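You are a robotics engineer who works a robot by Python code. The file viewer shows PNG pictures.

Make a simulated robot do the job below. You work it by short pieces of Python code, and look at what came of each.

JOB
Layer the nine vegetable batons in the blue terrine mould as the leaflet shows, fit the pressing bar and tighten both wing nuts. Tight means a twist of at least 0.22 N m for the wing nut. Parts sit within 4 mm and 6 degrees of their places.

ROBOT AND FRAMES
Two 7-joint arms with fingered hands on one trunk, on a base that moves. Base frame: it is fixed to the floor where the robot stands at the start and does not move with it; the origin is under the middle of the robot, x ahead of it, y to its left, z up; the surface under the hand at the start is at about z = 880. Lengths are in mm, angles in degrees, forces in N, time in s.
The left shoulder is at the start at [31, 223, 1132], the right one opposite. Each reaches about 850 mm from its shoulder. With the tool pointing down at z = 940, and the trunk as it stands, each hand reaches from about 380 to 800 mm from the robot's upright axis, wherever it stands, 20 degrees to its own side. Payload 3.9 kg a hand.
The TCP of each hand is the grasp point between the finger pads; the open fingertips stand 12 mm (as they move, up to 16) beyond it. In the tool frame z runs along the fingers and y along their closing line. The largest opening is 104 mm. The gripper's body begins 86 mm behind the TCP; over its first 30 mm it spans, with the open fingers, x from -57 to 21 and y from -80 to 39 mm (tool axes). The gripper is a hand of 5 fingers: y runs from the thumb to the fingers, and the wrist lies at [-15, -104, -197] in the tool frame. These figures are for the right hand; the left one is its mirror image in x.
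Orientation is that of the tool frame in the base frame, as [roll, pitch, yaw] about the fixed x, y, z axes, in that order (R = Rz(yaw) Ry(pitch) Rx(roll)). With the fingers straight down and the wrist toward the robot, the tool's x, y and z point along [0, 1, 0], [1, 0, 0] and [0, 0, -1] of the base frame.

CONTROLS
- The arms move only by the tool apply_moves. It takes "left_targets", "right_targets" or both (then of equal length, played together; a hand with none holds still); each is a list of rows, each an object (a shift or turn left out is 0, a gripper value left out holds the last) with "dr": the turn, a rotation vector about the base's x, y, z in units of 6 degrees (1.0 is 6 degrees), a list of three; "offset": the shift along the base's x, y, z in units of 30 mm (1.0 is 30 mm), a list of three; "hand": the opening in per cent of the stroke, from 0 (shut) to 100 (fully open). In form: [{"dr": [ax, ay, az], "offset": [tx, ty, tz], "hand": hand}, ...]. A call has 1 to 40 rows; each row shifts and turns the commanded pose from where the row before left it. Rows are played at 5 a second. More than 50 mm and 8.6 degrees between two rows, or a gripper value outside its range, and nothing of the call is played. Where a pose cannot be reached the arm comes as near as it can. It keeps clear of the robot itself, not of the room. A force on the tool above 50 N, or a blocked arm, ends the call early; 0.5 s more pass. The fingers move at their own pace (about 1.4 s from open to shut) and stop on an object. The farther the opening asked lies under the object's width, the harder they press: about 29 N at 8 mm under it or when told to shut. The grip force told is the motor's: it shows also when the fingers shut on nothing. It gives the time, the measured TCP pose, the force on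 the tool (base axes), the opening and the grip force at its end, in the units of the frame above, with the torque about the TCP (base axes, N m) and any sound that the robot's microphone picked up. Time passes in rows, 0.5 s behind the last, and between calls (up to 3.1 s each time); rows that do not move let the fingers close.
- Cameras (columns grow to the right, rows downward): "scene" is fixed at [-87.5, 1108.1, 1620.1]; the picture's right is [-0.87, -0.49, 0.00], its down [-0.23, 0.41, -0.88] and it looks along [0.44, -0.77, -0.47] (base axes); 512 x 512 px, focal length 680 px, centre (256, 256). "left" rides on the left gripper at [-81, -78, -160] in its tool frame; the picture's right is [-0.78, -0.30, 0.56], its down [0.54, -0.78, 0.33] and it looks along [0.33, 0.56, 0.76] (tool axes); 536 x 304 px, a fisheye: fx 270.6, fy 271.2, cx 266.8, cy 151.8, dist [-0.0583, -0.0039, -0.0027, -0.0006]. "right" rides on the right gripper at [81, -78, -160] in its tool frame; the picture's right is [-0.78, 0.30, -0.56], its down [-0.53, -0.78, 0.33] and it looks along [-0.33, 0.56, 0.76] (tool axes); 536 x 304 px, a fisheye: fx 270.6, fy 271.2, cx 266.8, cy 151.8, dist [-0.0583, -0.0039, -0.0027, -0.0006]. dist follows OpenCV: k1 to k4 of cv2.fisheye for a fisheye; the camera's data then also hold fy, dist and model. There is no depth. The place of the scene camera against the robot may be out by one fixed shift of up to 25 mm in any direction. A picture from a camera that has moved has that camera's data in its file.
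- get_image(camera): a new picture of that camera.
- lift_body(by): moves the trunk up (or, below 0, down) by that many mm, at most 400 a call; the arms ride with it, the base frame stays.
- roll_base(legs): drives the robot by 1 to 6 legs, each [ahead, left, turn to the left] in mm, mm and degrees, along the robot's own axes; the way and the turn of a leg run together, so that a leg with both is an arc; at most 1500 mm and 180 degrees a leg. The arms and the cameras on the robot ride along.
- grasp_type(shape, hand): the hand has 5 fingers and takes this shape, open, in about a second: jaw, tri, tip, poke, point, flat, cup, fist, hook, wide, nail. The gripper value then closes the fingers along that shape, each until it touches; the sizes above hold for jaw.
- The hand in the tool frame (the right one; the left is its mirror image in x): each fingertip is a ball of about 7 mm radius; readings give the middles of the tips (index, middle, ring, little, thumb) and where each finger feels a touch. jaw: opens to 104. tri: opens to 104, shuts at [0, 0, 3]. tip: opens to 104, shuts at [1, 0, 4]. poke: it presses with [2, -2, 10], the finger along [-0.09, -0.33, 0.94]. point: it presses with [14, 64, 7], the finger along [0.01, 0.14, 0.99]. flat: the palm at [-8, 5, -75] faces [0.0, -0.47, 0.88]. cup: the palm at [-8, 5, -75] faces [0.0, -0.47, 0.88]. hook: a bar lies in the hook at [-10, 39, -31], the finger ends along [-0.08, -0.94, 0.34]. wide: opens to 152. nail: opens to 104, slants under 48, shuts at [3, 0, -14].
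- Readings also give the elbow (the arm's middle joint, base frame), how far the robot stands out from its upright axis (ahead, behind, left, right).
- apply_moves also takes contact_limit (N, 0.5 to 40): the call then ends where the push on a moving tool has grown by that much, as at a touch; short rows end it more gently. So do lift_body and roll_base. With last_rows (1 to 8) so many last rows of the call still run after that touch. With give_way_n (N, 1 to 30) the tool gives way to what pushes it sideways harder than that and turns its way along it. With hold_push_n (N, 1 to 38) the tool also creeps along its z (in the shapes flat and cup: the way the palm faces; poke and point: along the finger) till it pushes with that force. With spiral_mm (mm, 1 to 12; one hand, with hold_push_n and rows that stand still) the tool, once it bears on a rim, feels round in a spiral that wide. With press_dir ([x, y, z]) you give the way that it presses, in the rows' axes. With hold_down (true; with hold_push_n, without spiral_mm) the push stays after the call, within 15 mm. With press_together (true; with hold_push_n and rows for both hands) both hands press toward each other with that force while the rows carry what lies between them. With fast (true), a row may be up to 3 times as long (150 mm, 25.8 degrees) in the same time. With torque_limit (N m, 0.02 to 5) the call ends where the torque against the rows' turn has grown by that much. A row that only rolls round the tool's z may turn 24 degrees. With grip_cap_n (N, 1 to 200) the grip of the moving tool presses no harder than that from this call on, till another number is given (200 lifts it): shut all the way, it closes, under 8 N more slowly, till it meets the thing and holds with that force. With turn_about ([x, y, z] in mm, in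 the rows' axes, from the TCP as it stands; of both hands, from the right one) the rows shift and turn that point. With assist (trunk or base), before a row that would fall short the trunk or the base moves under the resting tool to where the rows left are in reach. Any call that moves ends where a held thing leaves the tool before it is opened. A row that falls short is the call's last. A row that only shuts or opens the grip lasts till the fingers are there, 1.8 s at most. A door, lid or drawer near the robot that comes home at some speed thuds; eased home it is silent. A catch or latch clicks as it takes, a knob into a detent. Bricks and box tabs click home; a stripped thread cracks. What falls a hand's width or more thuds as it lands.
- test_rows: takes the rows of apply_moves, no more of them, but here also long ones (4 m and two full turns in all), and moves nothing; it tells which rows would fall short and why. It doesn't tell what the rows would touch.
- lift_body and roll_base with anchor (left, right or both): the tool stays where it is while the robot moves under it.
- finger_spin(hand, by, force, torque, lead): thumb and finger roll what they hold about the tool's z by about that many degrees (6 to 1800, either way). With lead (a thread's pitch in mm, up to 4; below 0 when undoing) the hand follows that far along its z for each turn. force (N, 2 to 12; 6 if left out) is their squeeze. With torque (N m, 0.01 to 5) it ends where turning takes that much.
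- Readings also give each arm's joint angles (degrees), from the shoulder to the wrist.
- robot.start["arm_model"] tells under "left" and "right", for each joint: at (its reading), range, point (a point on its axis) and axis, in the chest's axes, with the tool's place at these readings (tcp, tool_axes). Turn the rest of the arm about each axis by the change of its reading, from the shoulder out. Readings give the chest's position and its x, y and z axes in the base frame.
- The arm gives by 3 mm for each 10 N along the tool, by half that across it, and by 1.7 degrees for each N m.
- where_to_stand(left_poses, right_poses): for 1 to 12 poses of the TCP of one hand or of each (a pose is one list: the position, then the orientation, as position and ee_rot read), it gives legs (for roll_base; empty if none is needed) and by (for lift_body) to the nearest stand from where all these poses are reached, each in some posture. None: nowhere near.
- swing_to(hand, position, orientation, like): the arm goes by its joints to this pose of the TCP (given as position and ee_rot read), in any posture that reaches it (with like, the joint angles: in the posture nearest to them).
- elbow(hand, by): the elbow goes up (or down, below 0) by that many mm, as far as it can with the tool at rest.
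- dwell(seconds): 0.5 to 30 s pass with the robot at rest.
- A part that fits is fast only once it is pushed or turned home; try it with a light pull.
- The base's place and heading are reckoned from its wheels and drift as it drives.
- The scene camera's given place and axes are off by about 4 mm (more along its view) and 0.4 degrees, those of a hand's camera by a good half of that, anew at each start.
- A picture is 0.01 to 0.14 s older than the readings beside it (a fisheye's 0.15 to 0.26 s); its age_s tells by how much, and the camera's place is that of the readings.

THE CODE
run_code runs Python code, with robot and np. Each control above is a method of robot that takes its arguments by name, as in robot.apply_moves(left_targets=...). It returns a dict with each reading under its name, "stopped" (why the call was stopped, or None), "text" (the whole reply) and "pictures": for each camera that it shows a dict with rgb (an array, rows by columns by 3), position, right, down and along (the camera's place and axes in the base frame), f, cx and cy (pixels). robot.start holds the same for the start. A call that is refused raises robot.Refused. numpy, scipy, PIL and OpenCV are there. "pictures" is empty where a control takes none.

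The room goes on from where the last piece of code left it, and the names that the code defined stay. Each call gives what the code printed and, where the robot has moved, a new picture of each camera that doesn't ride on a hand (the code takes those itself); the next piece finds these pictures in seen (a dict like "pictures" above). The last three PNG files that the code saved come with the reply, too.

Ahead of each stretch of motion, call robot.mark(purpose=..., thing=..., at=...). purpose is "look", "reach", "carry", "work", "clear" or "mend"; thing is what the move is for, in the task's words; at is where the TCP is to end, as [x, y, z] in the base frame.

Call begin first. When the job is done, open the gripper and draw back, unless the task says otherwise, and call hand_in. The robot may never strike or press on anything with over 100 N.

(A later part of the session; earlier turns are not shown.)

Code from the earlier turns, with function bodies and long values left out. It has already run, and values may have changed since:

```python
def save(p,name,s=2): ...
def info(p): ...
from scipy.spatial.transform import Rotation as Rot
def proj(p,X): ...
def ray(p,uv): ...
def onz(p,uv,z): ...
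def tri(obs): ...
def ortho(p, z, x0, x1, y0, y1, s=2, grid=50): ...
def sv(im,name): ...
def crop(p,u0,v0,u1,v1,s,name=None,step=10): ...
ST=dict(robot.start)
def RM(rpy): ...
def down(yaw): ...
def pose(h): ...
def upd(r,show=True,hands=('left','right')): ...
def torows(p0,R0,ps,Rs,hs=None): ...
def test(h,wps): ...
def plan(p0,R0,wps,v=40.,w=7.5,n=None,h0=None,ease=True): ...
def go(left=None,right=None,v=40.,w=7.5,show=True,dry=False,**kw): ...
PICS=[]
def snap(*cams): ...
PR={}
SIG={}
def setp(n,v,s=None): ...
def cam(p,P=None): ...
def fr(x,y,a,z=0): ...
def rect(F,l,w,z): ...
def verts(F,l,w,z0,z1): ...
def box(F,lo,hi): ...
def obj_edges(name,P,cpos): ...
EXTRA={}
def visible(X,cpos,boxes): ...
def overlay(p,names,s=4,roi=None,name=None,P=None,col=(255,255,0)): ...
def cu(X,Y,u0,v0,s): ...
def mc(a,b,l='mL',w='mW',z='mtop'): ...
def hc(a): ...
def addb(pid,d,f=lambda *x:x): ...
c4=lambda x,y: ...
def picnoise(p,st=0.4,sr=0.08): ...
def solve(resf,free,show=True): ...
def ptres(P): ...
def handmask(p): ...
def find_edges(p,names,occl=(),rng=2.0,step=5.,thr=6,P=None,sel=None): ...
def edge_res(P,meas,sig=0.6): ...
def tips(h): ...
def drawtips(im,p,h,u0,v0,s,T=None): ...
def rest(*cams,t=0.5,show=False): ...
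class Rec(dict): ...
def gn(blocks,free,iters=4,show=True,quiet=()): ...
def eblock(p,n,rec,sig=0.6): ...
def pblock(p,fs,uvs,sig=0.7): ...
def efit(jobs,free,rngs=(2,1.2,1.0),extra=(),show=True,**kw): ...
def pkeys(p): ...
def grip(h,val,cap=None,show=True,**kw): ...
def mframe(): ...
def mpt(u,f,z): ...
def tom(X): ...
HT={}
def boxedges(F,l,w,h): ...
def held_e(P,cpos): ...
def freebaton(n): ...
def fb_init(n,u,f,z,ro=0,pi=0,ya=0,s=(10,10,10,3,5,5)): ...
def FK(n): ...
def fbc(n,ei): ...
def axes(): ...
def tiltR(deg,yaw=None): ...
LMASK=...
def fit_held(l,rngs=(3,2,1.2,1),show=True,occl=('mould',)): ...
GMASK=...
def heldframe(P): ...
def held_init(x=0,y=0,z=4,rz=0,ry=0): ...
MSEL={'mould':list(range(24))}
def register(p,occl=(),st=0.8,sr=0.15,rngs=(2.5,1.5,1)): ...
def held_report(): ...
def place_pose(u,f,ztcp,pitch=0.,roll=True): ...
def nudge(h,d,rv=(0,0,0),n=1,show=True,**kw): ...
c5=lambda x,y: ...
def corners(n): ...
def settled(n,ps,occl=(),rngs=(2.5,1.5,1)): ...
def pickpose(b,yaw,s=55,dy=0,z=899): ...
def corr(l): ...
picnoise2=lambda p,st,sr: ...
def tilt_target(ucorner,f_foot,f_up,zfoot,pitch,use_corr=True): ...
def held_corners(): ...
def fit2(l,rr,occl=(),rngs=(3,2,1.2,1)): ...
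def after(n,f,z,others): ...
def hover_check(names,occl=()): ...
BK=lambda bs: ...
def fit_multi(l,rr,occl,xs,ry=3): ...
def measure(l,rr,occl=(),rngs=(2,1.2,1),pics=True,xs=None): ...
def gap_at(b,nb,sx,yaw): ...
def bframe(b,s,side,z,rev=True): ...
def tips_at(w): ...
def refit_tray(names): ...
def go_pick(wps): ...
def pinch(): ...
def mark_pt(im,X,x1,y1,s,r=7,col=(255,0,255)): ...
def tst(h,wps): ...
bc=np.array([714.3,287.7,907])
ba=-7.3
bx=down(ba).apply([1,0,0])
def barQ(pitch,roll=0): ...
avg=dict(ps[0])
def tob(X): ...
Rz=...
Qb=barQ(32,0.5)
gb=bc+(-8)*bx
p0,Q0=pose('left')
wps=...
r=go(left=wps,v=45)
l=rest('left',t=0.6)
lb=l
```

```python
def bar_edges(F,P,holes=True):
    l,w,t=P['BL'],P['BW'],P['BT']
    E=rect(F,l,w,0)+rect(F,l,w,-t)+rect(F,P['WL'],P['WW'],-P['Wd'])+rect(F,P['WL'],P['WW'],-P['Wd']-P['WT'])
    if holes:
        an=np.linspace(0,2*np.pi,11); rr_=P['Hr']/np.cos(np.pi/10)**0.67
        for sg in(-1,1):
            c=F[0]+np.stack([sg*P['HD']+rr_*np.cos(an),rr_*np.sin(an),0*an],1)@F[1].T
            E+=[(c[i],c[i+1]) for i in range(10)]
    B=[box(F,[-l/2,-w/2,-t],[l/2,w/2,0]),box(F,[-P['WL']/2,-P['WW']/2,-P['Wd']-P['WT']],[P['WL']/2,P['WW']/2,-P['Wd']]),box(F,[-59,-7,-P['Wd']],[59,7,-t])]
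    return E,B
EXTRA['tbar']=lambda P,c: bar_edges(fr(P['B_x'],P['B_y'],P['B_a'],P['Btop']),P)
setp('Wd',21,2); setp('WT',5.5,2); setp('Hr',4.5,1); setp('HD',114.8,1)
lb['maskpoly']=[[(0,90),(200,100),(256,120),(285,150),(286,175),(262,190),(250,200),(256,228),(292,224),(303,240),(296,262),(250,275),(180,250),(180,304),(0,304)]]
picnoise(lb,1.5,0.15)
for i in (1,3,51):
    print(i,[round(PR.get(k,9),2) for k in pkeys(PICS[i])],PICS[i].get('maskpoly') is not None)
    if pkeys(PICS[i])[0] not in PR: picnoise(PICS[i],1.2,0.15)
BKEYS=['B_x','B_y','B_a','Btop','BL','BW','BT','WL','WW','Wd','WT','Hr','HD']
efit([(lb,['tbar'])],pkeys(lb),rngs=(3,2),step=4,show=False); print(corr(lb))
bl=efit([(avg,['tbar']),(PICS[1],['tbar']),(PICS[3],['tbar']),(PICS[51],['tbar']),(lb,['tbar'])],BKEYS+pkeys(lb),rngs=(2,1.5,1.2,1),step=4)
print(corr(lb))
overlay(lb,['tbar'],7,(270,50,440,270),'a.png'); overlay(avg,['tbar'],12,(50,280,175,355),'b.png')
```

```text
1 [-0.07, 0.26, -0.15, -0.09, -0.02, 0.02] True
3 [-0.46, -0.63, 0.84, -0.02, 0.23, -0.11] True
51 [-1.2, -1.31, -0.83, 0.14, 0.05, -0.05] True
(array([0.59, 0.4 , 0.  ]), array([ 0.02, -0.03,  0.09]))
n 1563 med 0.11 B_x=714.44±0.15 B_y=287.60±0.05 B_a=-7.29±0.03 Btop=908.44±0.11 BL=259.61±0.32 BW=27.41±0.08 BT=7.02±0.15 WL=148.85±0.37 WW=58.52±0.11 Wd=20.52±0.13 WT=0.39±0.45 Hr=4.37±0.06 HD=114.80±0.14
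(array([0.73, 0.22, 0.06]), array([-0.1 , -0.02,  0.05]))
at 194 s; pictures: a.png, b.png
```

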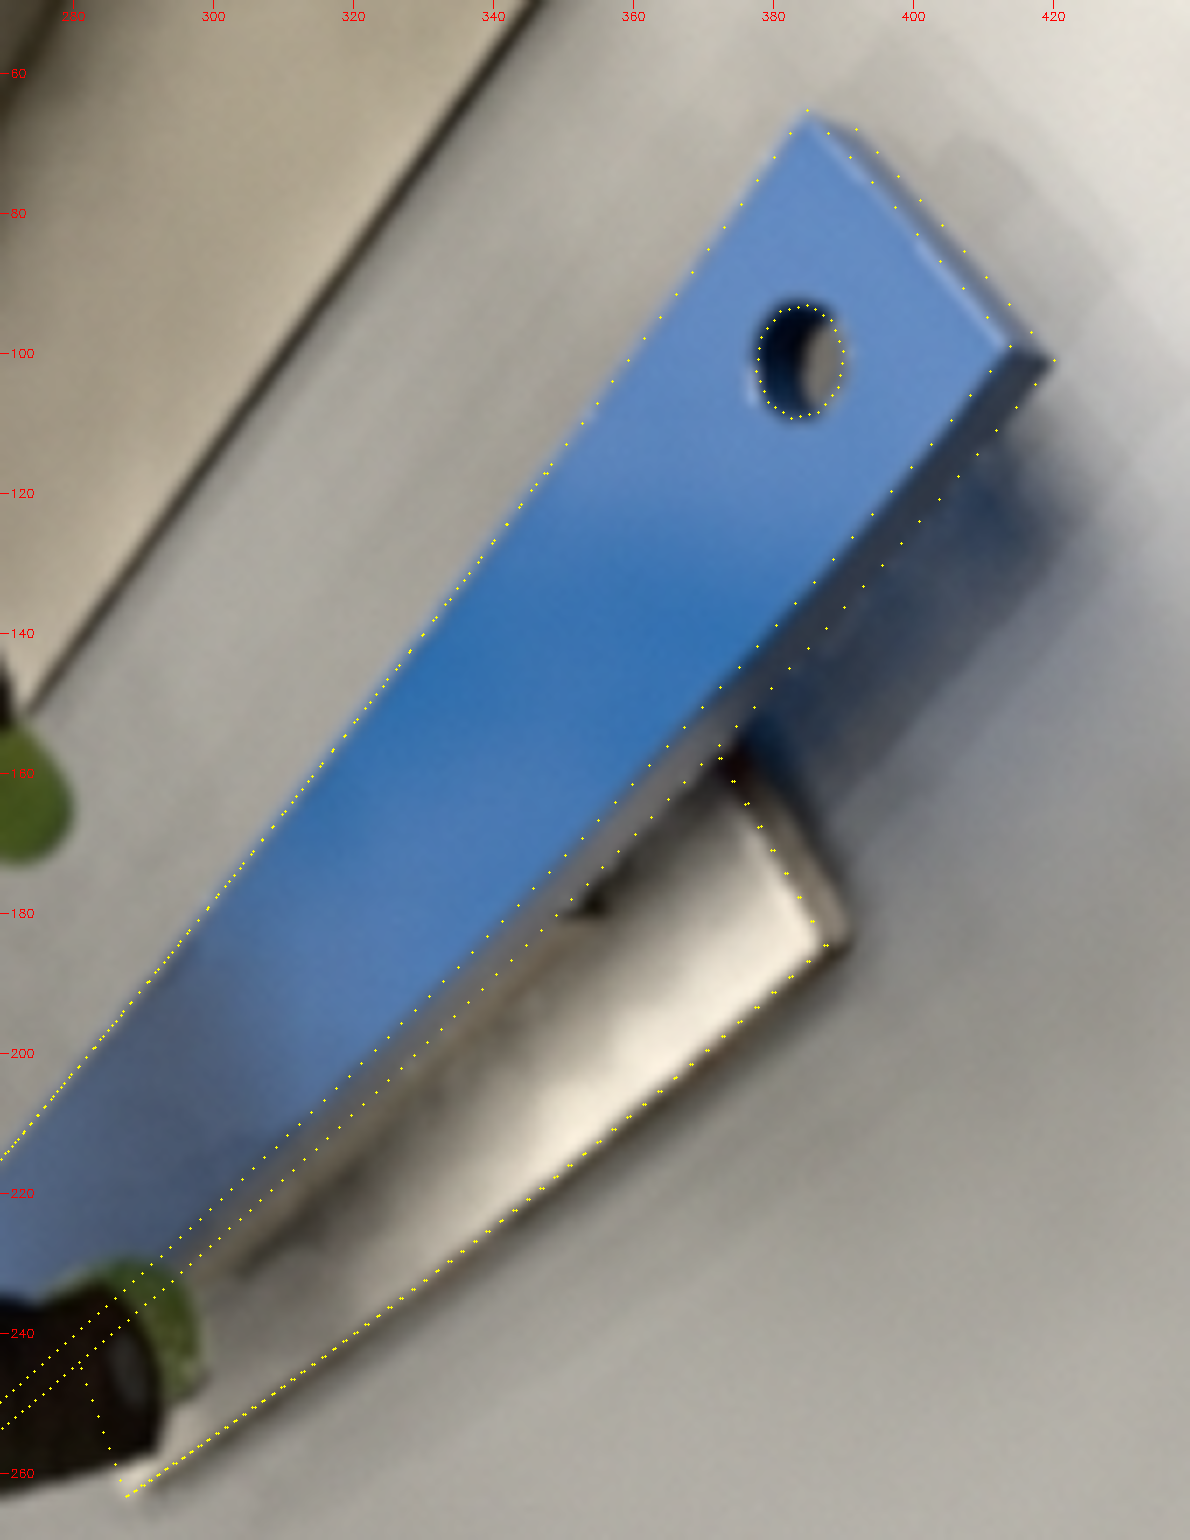

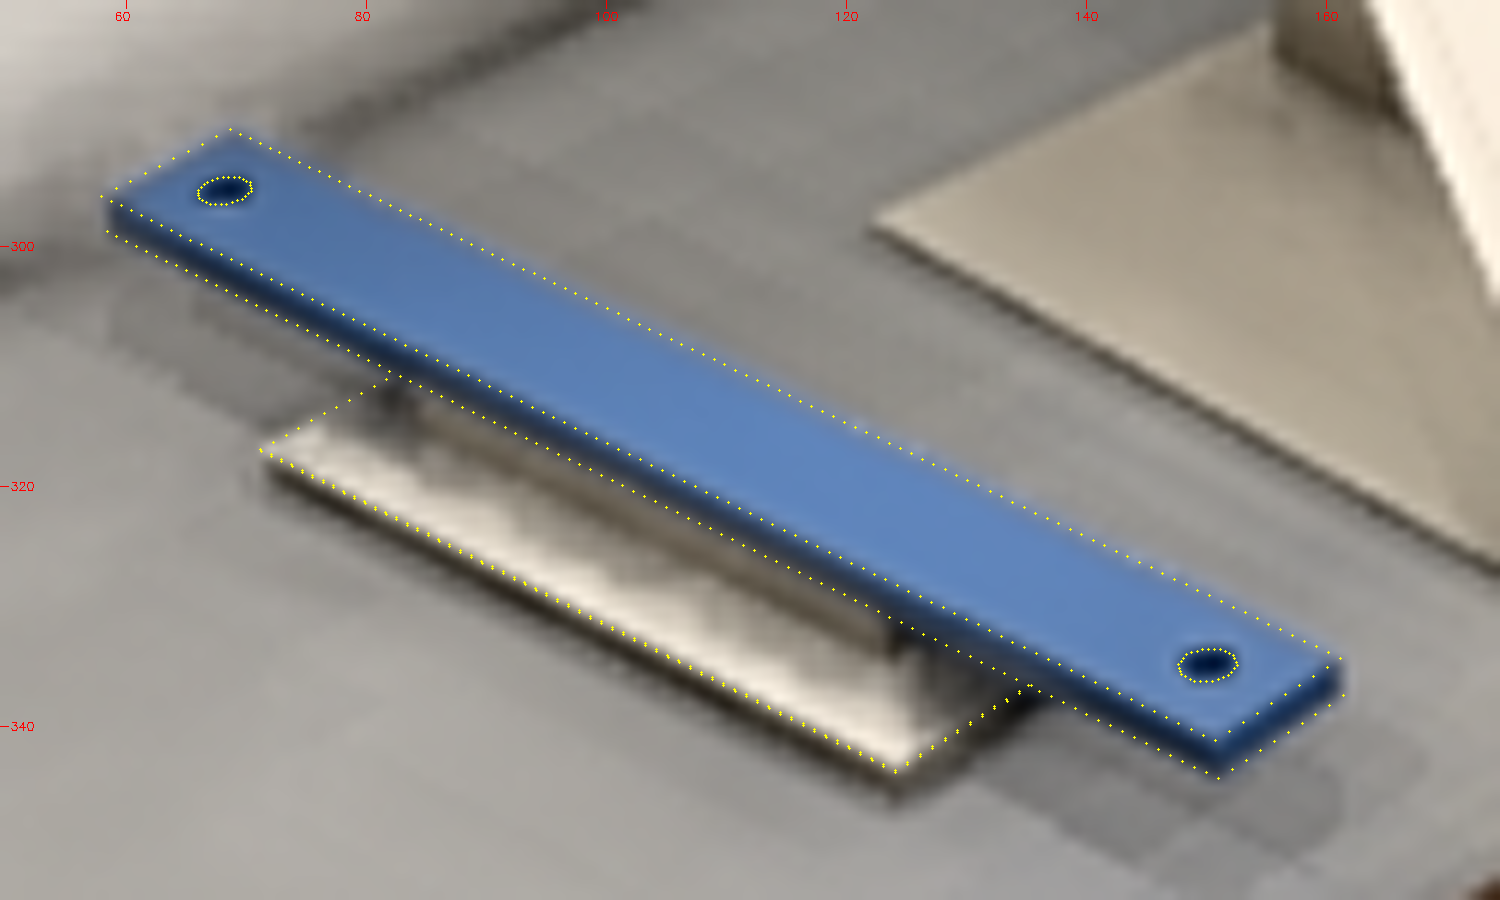

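```python
PR['WT']=6.; SIG['WT']=(6,0.3)
bc=np.array([PR['B_x'],PR['B_y'],907.7]); gb=bc-7*bx-corr(lb)[0]
r=go(left=[(gb-2*bx+[0,0,10],Qb),(gb,Qb)],v=10,contact_limit=3)
T=tips('left')[[0,1,4]]+corr(lb)[0]; print([tob(t) for t in T],r['left_joint angles'])
```

```text
t 195.5 stopped: None
  left [707.4, 287.9, 909.9] [-179.3, -32.2, -7.8] F [0.1, 0.6, -0.9] M [-0.01, 0.01, -0.02] gap 43.1 grip 0.1
   left joints allow a turn about the tool's z of [0.0, -90.0]
[array([-11.4, -29. , 901.8]), array([  2.7, -29.7, 910.2]), array([ -4.1,  29.6, 907.9])] [89.4, 28.5, -88.7, 24.6, 134.6, -69.5, -122.8]
at 196 s; pictures: scene
```

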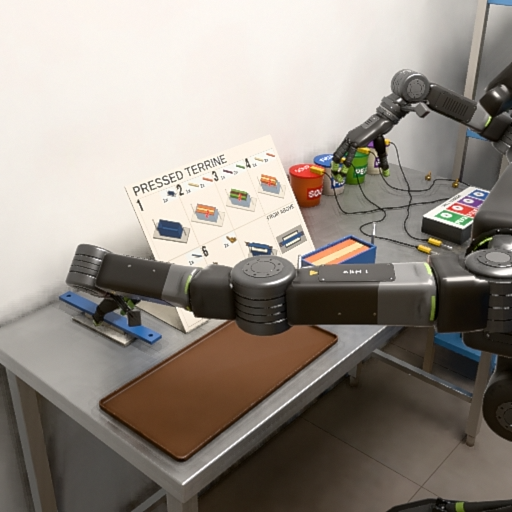

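```python
r=nudge('left',[0,0,-2.7],contact_limit=3)
T=tips('left')[[0,1,4]]+corr(lb)[0]; print([tob(t) for t in T])
if 903<T[2,2]<906.6:
    r=grip('left',0,25)
    T=tips('left')[[0,1,4]]+corr(lb)[0]; print([tob(t) for t in T])
    l=rest('left',show=True); l['maskpoly']=GMASK; picnoise(l,1.5,0.15)
    sv(drawtips(overlay(l,['tbar'],5,(200,30,470,290)),l,'left',200,30,5),'a.png')
```

```text
t 196.1 stopped: None
  left [707.7, 288.3, 907.3] [-179.3, -32.2, -7.6] F [0.2, 0.5, -0.5] M [0.01, 0.02, 0.01] gap 43.1 grip 0.0
   left joints allow a turn about the tool's z of [0.0, -90.0]
[array([-11.1, -28.6, 899.2]), array([  3. , -29.2, 907.6]), array([ -4. ,  30. , 905.3])]
t 198.3 stopped: None
  left [706.0, 287.5, 907.6] [-179.4, -32.2, -7.5] F [1.8, -0.8, 1.1] M [-0.04, -0.03, -0.04] gap 19.3 grip 24.6
   left_mean force [0.4, 0.51, 0.2]
   left_touch [[-7.8, 13.8, 4.3], [8.0, 14.3, 5.6], None, None, [-0.8, -14.5, 2.7]]
   right_mean force [0.11, 0.13, 0.07]
   left joints allow a turn about the tool's z of [0.0, -90.0]
  tips [[-9.0, 18.3, 3.8], [8.9, 18.4, 3.9], [25.6, -7.0, -64.5], [36.2, -6.9, -69.5], [-0.3, -19.0, 3.2]]
[array([-13.1, -19.2, 899.5]), array([  2.1, -19.3, 908.9]), array([ -6.1,  18.1, 905. ])]
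t 198.8 stopped: None
  left [705.8, 287.6, 907.5] [-179.4, -32.1, -7.7] F [0.2, -0.6, 1.6] M [-0.04, 0.01, -0.01] gap 19.6 grip 25.1
  right [431.8, -296.1, 1052.7] [-179.9, -0.3, 134.9] F [0.3, -0.5, -0.5] M [0.0, 0.01, 0.02] gap 103.9 grip 0.1
   left_mean force [1.0, 0.52, 0.82]
   left_touch [[-8.8, 13.8, 3.4], [8.7, 14.3, 5.6], None, None, [-0.4, -13.6, 2.9]]
   right_mean force [-0.36, -0.16, -0.14]
at 199 s; pictures: scene, a.png
```

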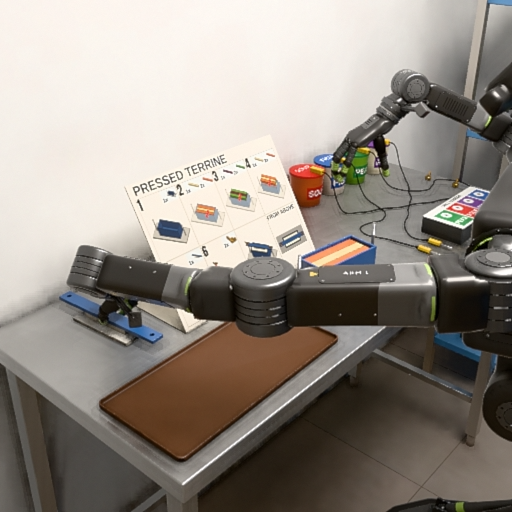

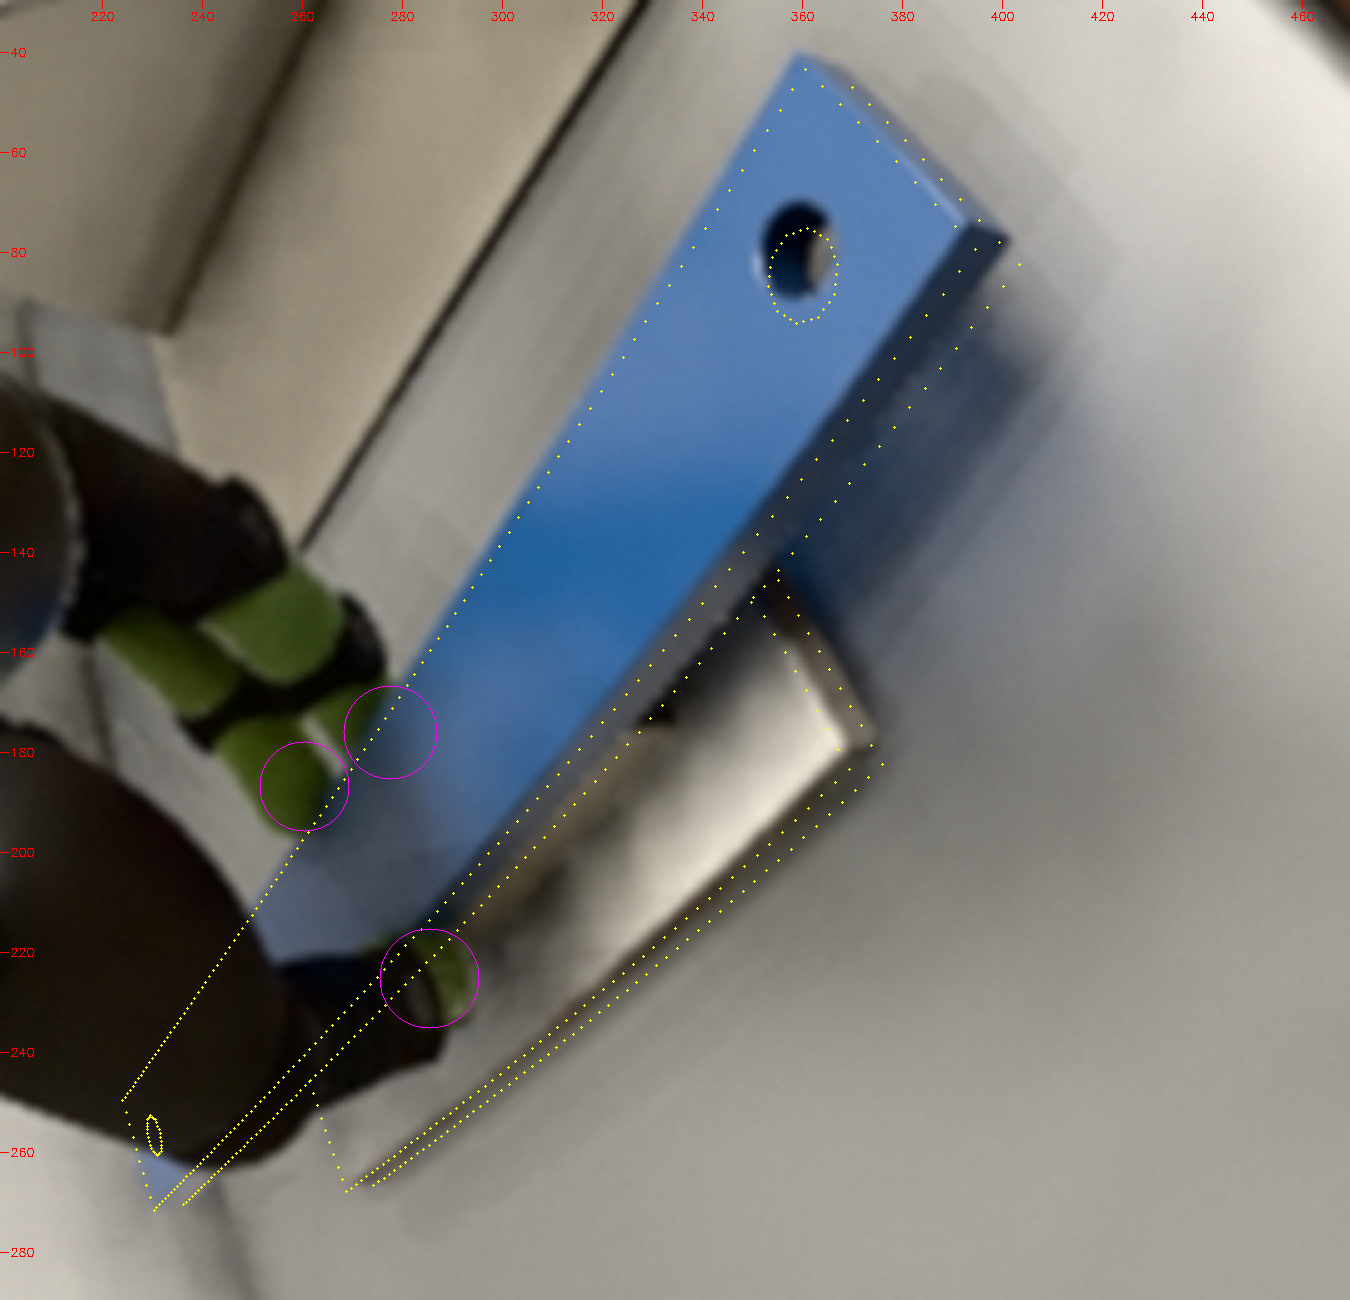

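```python
p0,Q0=pose('left')
Rrel0=Q0.inv()*Rot.from_euler('z',PR['B_a'],degrees=True); crel0=Q0.inv().apply(np.array([PR['B_x']-2,PR['B_y']-0.3,PR['Btop']])-p0)
HB=['hb_x','hb_y','hb_z','hb_rx','hb_ry','hb_rz']
def hb_rel(P):
    Rr=Rrel0*Rot.from_rotvec(np.radians([P['hb_rx'],P['hb_ry'],P['hb_rz']]))
    return crel0+Rrel0.apply([P['hb_x'],P['hb_y'],P['hb_z']]),Rr
def hb_frame(P):
    p,Q=HT['tcp']; c,Rr=hb_rel(P); return p+Q.apply(c),(Q*Rr).as_matrix()
EXTRA['hbar']=lambda P,c: bar_edges(hb_frame(P),P)
for k,s_ in zip(HB,(2,1,1.5,3,3,2)): setp(k,0,s_)
BSEL={'hbar':list(range(12))+list(range(16,36))}
robot.mark(purpose='carry',thing='pressing bar',at=list(mpt(-7,0,985)))
r=go(left=[(p0+[-3,0,14],Q0),(p0+[-22,5,48],Q0)],v=18)
l=rest('left',show=True); l['maskpoly']=GMASK; HT['tcp']=l['tcp']; HT['read']=l['tcp']
sv(drawtips(overlay(l,['hbar'],5,(200,10,470,290)),l,'left',200,10,5),'a.png')
```

```text
t 200.1 stopped: None
  left [685.3, 293.1, 956.0] [-179.2, -32.0, -7.8] F [0.0, -0.7, -3.6] M [-0.04, 0.0, 0.01] gap 18.9 grip 25.1
   left_touch [[-8.4, 14.9, 3.8], [5.7, 13.6, 11.2], None, None, [-0.4, -12.9, 3.0]]
   left joints allow a turn about the tool's z of [20.0, -70.0]
t 200.6 stopped: None
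  left [684.8, 293.1, 955.8] [-179.2, -32.0, -7.8] F [0.5, 0.1, -2.9] M [-0.01, 0.02, 0.01] gap 18.9 grip 25.1
  right [431.1, -296.1, 1052.1] [-179.9, -0.3, 134.9] F [-0.5, 0.0, -0.1] M [0.01, 0.02, 0.01] gap 103.9 grip 0.0
   left_mean force [0.17, 0.27, -3.75]
   left_touch [[-9.3, 14.7, 3.7], [6.5, 14.1, 10.5], None, None, [-0.7, -13.1, 3.1]]
   right_mean force [-0.16, -0.06, -0.26]
at 201 s; pictures: scene, a.png
```

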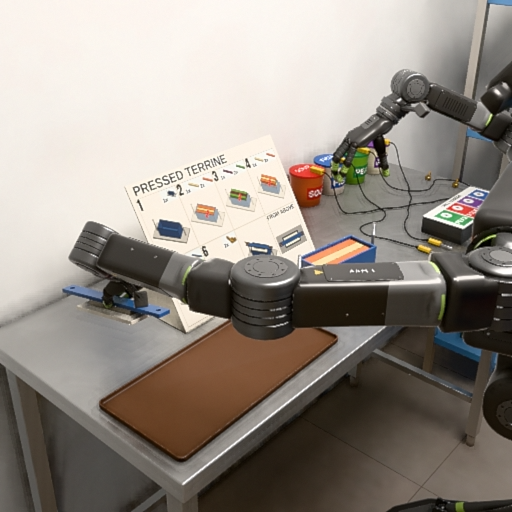

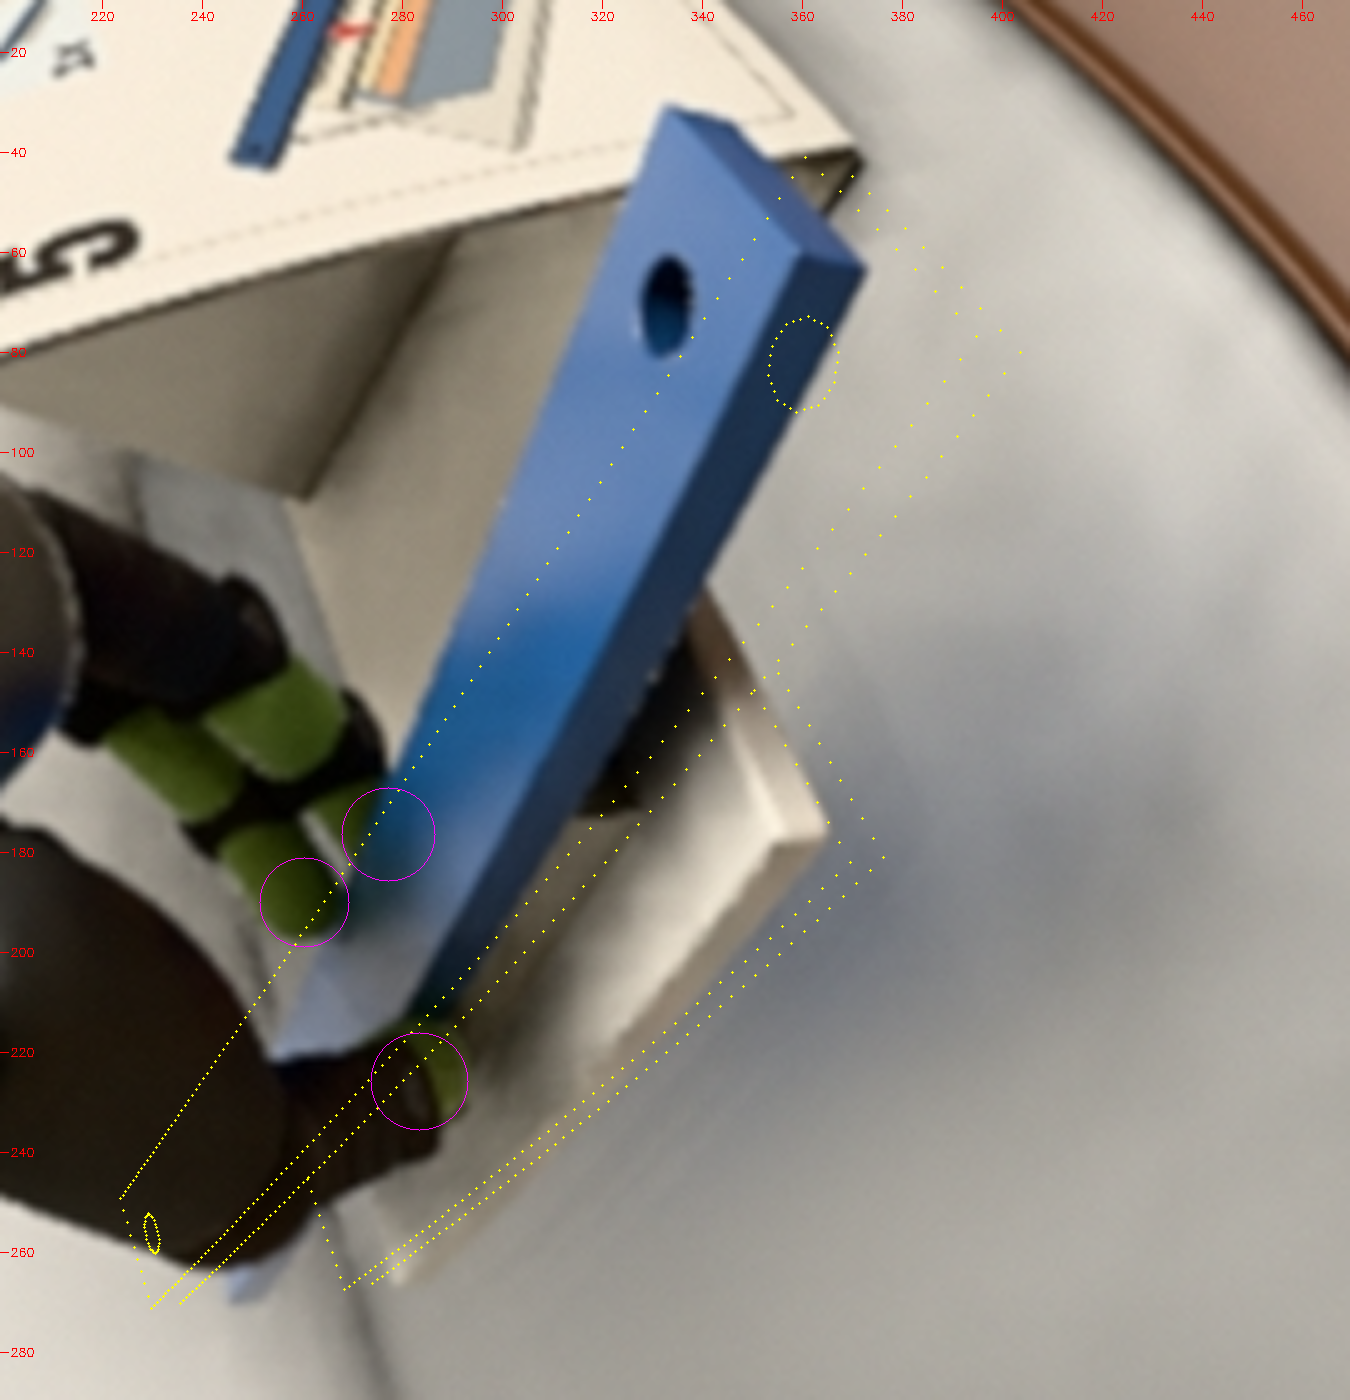

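```python
s=snap('scene')
def hb_pts(P,pts): F=hb_frame(P); return F[0]+np.asarray(pts,float)@F[1].T
hl,hw=PR['BL']/2,PR['BW']/2
pts=[(-hl,-hw,0),(-hl,hw,0),(-hl,hw,-7),(-114.8,0,0),(-74.4,29.3,-20.5),(-74.4,29.3,-26.5)]
uvs=[(333,30.5),(360,60),(373,63),(333,71),(354,178),(365,175.5)]
for k,s_ in zip(HB,(4,3,4,15,15,6)): setp(k,0,s_)
gn([pblock(l,[(lambda P,x=x:hb_pts(P,[x])[0]) for x in pts],uvs)],HB,8)
efit([(l,['hbar'])],HB,rngs=(3,2,1.2,1),step=3,sel=BSEL)
def hb_level():
    F=hb_frame(PR); print('bar centre',F[0],'pitch(+x end up)',np.degrees(np.arcsin(F[1][2,0])).round(2),'roll(+y up)',np.degrees(np.arcsin(F[1][2,1])).round(2),'yaw',np.degrees(np.arctan2(F[1][1,0],F[1][0,0])).round(2))
    print(' tips in bar frame\n',(HT['tcp'][0]+HT['tcp'][1].apply(np.array(ST['left_fingertips'])[[0,1,4]])-F[0])@F[1])
hb_level()
overlay(l,['hbar'],5,(200,10,470,290),'a.png'); overlay(s,['hbar'],10,(50,250,190,345),'b.png')
```

```text
n 12 med 0.229 hb_x=0.97±0.45 hb_y=-1.94±0.97 hb_z=-0.72±1.20 hb_rx=7.10±0.82 hb_ry=6.28±0.67 hb_rz=2.26±0.68
n 185 med 0.198 hb_x=0.12±0.21 hb_y=-2.89±0.25 hb_z=-3.54±0.28 hb_rx=6.77±0.21 hb_ry=8.05±0.21 hb_rz=1.33±0.23
bar centre [691.19 289.93 953.18] pitch(+x end up) -8.04 roll(+y up) 7.01 yaw -5.44
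 tips in bar frame
 [[-12.28 -15.96  -4.74]
 [  2.95 -14.27   5.18]
 [ -4.37  20.82  -2.86]]
at 201 s; pictures: a.png, b.png
```

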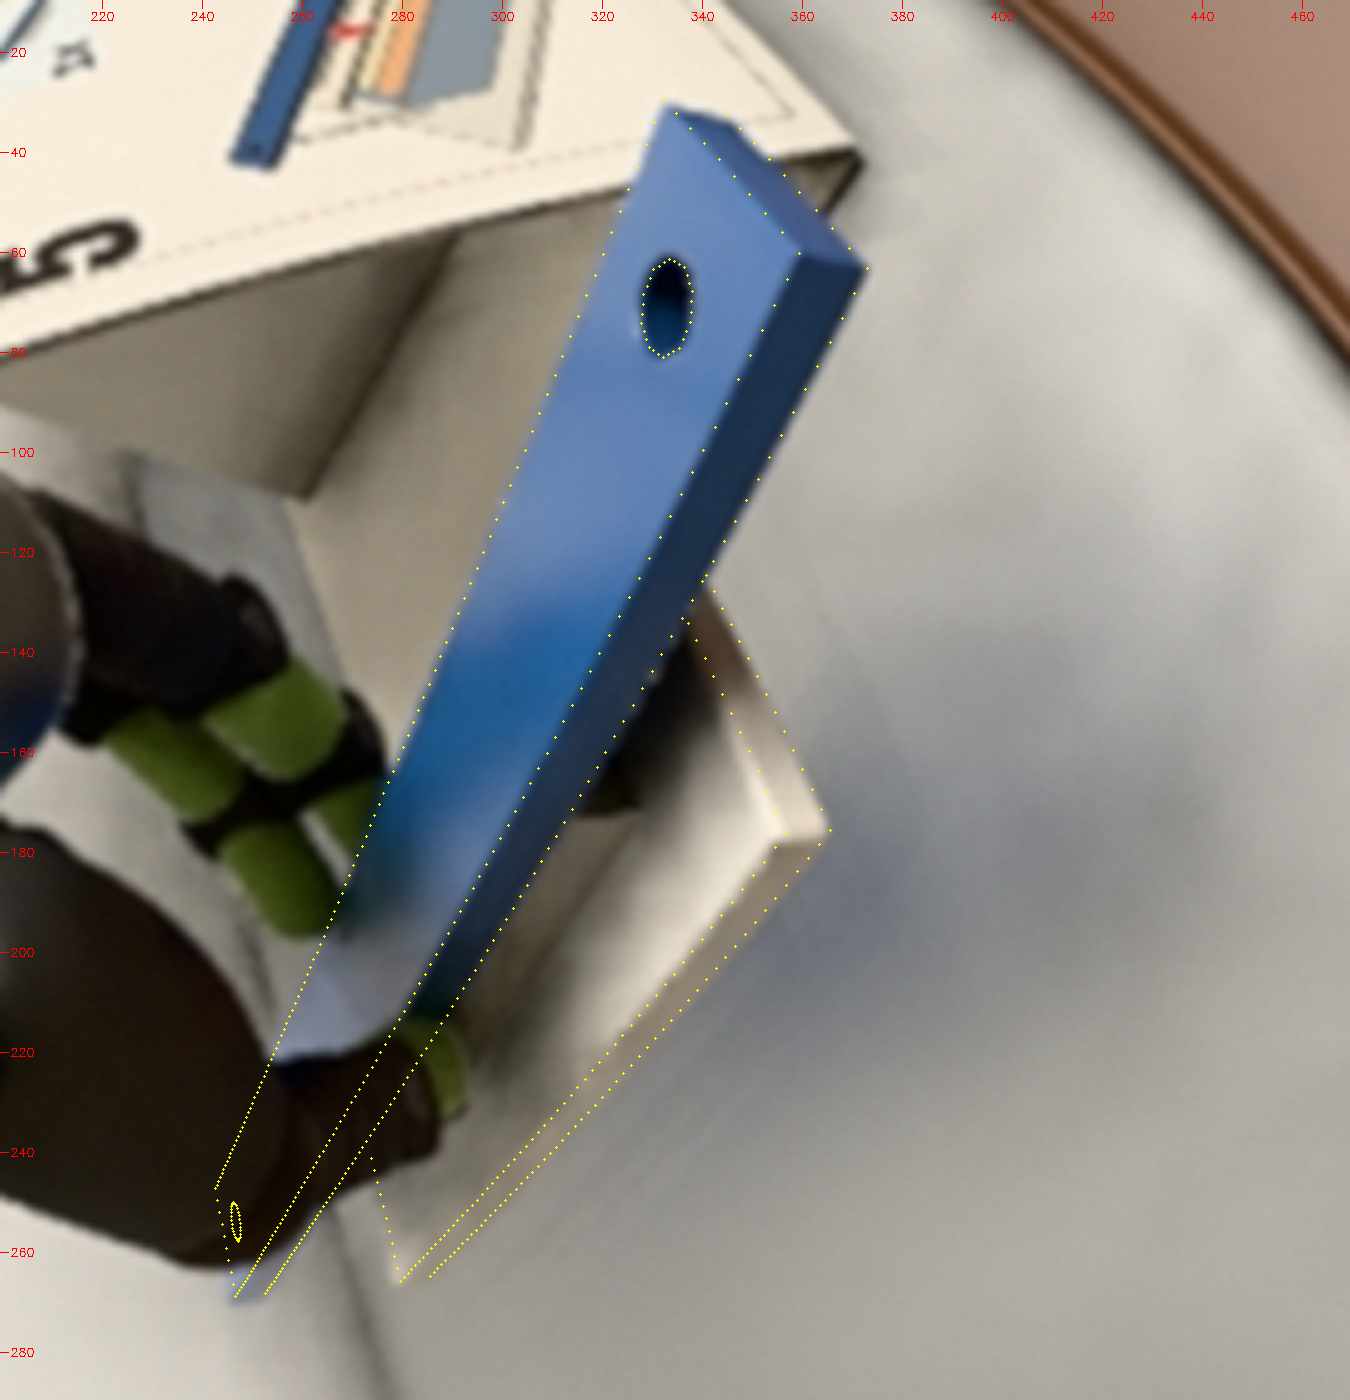

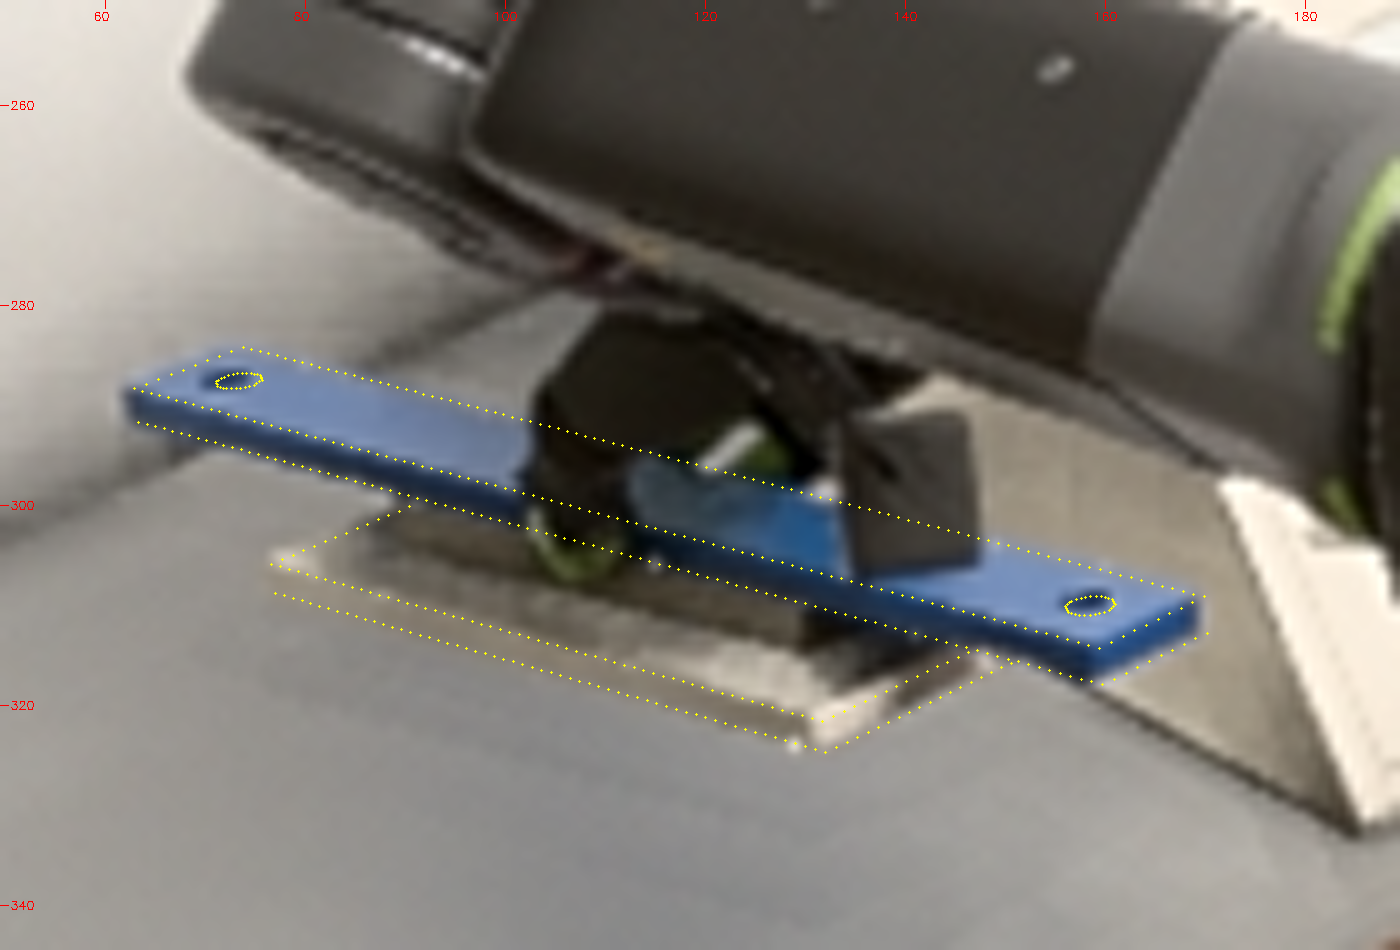

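```python
def hb_target(c,yaw,pitch=0,roll=0,use_corr=True):
    Rb=Rot.from_euler('z',yaw,degrees=True)*Rot.from_euler('y',-pitch,degrees=True)*Rot.from_euler('x',roll,degrees=True)
    cr,Rr=hb_rel(PR); Q=Rb*Rr.inv(); p=np.asarray(c,float)-Q.apply(cr)
    if use_corr:
        p=p-(HT['tcp'][0]-HT['read'][0]); Q=(HT['tcp'][1]*HT['read'][1].inv()).inv()*Q
    return p,Q
w1=hb_target([600,312,958],12,-5,5); w2=hb_target([500,322,950],40,-2,2); w3=hb_target([455,320,922],55,0,0); w4=hb_target([455,320,909],55,0,0)
print(w4[0],w4[1].as_euler('xyz',degrees=True))
print(tst('left',[w1,w2,w3,w4,([455,320,911],down(55))]))
robot.mark(purpose='mend',thing='pressing bar',at=list(w4[0]))
r=go(left=[w1,w2,w3],v=24,w=5)
l=rest('left',show=True); l['maskpoly']=GMASK; HT['tcp']=l['tcp']; HT['read']=l['tcp']
for k in HB: SIG[k]=(PR[k],2)
efit([(l,['hbar'])],HB,rngs=(5,3,2,1.2,1),step=3,sel=BSEL); hb_level()
overlay(l,['hbar'],5,(200,10,470,290),'a.png')
```

```text
[448.76 315.86 910.33] [171.99 -39.99  58.34]
every row is in reach
left fingertips at the last pose, as now bent (base frame): [[465.0, 302.0, 907.0], [474.0, 318.0, 907.0], [466.0, 344.0, 977.0], [471.0, 354.0, 981.0], [439.0, 330.0, 908.0]]
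t 204.6 stopped: None
  left [447.5, 315.4, 923.2] [172.1, -39.8, 58.4] F [-0.2, 0.4, -3.4] M [0.02, 0.02, 0.0] gap 18.9 grip 25.2
   left_touch [[-7.7, 15.2, 3.7], [9.1, 13.7, 11.0], None, None, [-0.5, -14.5, 3.0]]
   left joints allow a turn about the tool's z of [240.0, -60.0]
t 205.1 stopped: None
  left [447.5, 315.3, 923.2] [172.1, -39.8, 58.4] F [0.0, -0.5, -3.3] M [0.0, 0.0, 0.01] gap 18.9 grip 25.4
  right [431.7, -296.3, 1054.7] [-179.9, -0.3, 134.9] F [-0.1, 0.3, -0.8] M [-0.01, -0.02, 0.0] gap 103.9 grip 0.1
   left_mean force [-0.27, -0.18, -3.24]
   left_touch [[-8.1, 14.8, 4.1], [8.4, 14.0, 10.9], None, None, [-1.5, -14.0, 2.8]]
   right_mean force [0.73, -0.21, 0.29]
n 230 med 0.191 hb_x=-0.02±0.15 hb_y=-0.67±0.16 hb_z=-2.35±0.18 hb_rx=5.37±0.21 hb_ry=7.75±0.12 hb_rz=3.72±0.14
bar centre [451.67 320.6  922.74] pitch(+x end up) -0.09 roll(+y up) -1.48 yaw 57.43
 tips in bar frame
 [[-12.21 -18.31  -6.31]
 [  2.29 -15.57   5.67]
 [ -3.4   18.72  -3.23]]
at 205 s; pictures: scene, a.png
```

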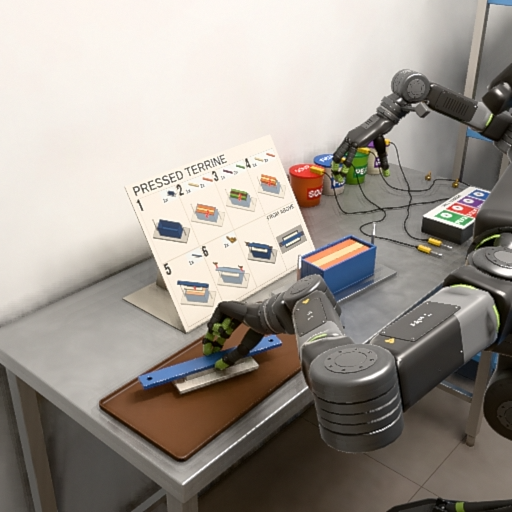

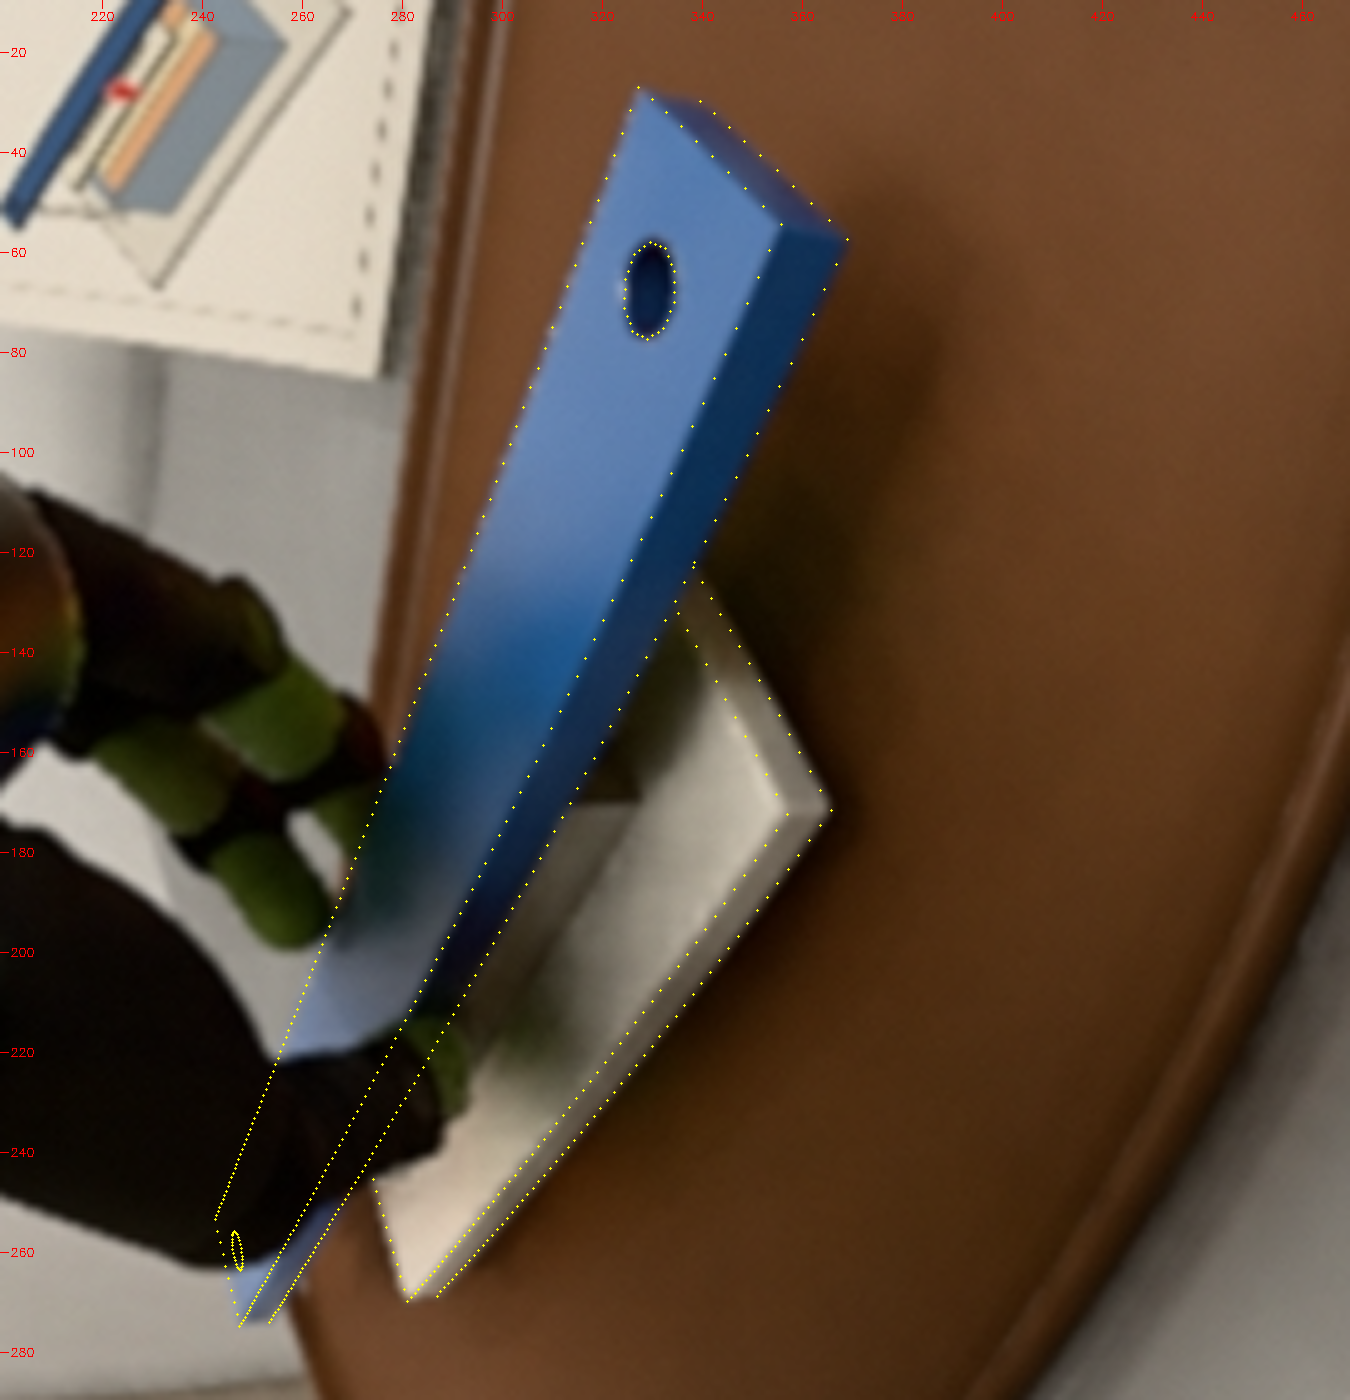

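```python
print(ST['left_elbow'],ST['left_joint angles'])
assert ST['left_elbow'][2]>985
r=nudge('left',[0,0,-14],rv=tuple(-1.2*down(57).apply([-1,0,0])),n=3,contact_limit=3)
r=upd(robot.dwell(seconds=0.5),hands=('left',))
```

```text
[116.6, 536.9, 1138.9] [98.6, 78.4, -110.6, 137.1, 20.4, -59.3, 34.0]
t 206.4 stopped: stopped in row 3 (left hand): the force on the tool changed by as much as was asked; the commanded pose now lies on the row's line, as far along as the tool got
  left [447.7, 316.0, 913.3] [172.8, -40.3, 57.9] F [-1.0, 0.3, -2.5] M [0.02, -0.03, 0.0] gap 20.5 grip 24.7
   left_touch [[-8.8, 13.1, 2.9], [6.8, 14.2, 10.4], None, None, [-0.9, -14.1, 3.3]]
   left joints allow a turn about the tool's z of [240.0, -60.0]
   stopped in row 3 (left hand) the force on the tool changed by as much as was asked; the commanded pose now lies on the row's line, as far along as the tool got
t 207.0 stopped: None
  left [448.3, 315.3, 914.2] [173.3, -39.8, 57.6] F [0.6, -0.1, -2.5] M [0.06, -0.03, -0.02] gap 20.5 grip 24.5
   left_mean force [-0.4, -0.17, -2.88]
   left_touch [[-8.8, 13.5, 3.3], [6.5, 14.3, 10.1], None, None, [-1.3, -13.2, 2.6]]
   right_mean force [-0.48, -0.01, 0.0]
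at 207 s; pictures: scene
```

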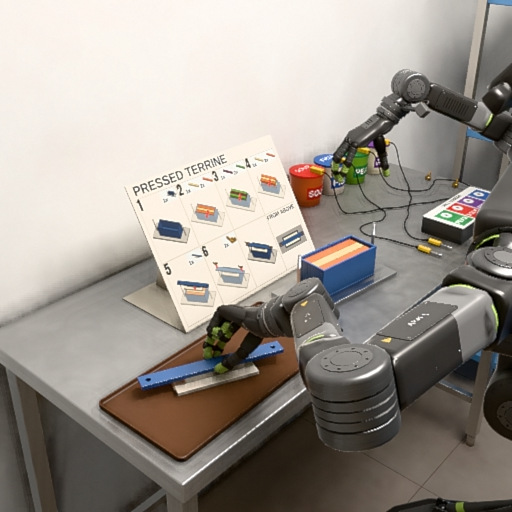

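```python
r=upd(robot.apply_moves(left_targets=[{'offset':[0,0,-1.8/30]},{'hand':44}]),hands=('left',))
l=rest('left',show=True); l['maskpoly']=lb['maskpoly']; s=snap('scene')
HT['tcp']=l['tcp']; F=hb_frame(PR)
Bold={k:PR[k] for k in('B_x','B_y','B_a','Btop')}
setp('B_x',F[0][0],5); setp('B_y',F[0][1],5); setp('B_a',57,4); setp('Btop',912,2)
TSEL={'tbar':BSEL['hbar']}
picnoise(l,1.2,0.15)
efit([(l,['tbar'])],['B_x','B_y','B_a','Btop'],rngs=(8,5,3,2),step=3,sel=TSEL)
efit([(l,['tbar']),(s,['tbar'])],['B_x','B_y','B_a','Btop']+pkeys(l),rngs=(2,1.5,1),step=3,sel=TSEL); print(corr(l))
overlay(l,['tbar'],5,(200,10,470,290),'a.png'); overlay(s,['tbar'],8,(120,310,300,420),'b.png')
```

```text
t 208.8 stopped: None
  left [447.1, 315.4, 912.6] [173.1, -39.9, 57.8] F [-0.3, -0.1, -0.2] M [-0.01, 0.04, -0.01] gap 46.0 grip 0.0
   left joints allow a turn about the tool's z of [240.0, -70.0]
t 209.3 stopped: None
  left [447.0, 315.4, 912.6] [173.1, -39.9, 57.8] F [0.0, -0.1, -0.3] M [0.0, 0.0, 0.01] gap 46.0 grip 0.0
  right [431.4, -296.5, 1054.8] [180.0, -0.3, 134.9] F [-0.4, 0.6, 0.7] M [-0.05, -0.01, 0.03] gap 103.9 grip 0.0
   left_mean force [0.18, -0.09, -0.19]
   right_mean force [-0.09, 0.06, -0.06]
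n 93 med 0.807 B_x=447.67±0.41 B_y=321.77±0.12 B_a=57.30±0.11 Btop=914.69±0.32
n 235 med 0.404 B_x=450.06±0.51 B_y=322.81±0.72 B_a=57.47±0.11 Btop=914.72±0.66
(array([ 2.72,  0.8 , -0.51]), array([-0.12,  0.1 ,  0.1 ]))
at 209 s; pictures: scene, a.png, b.png
```

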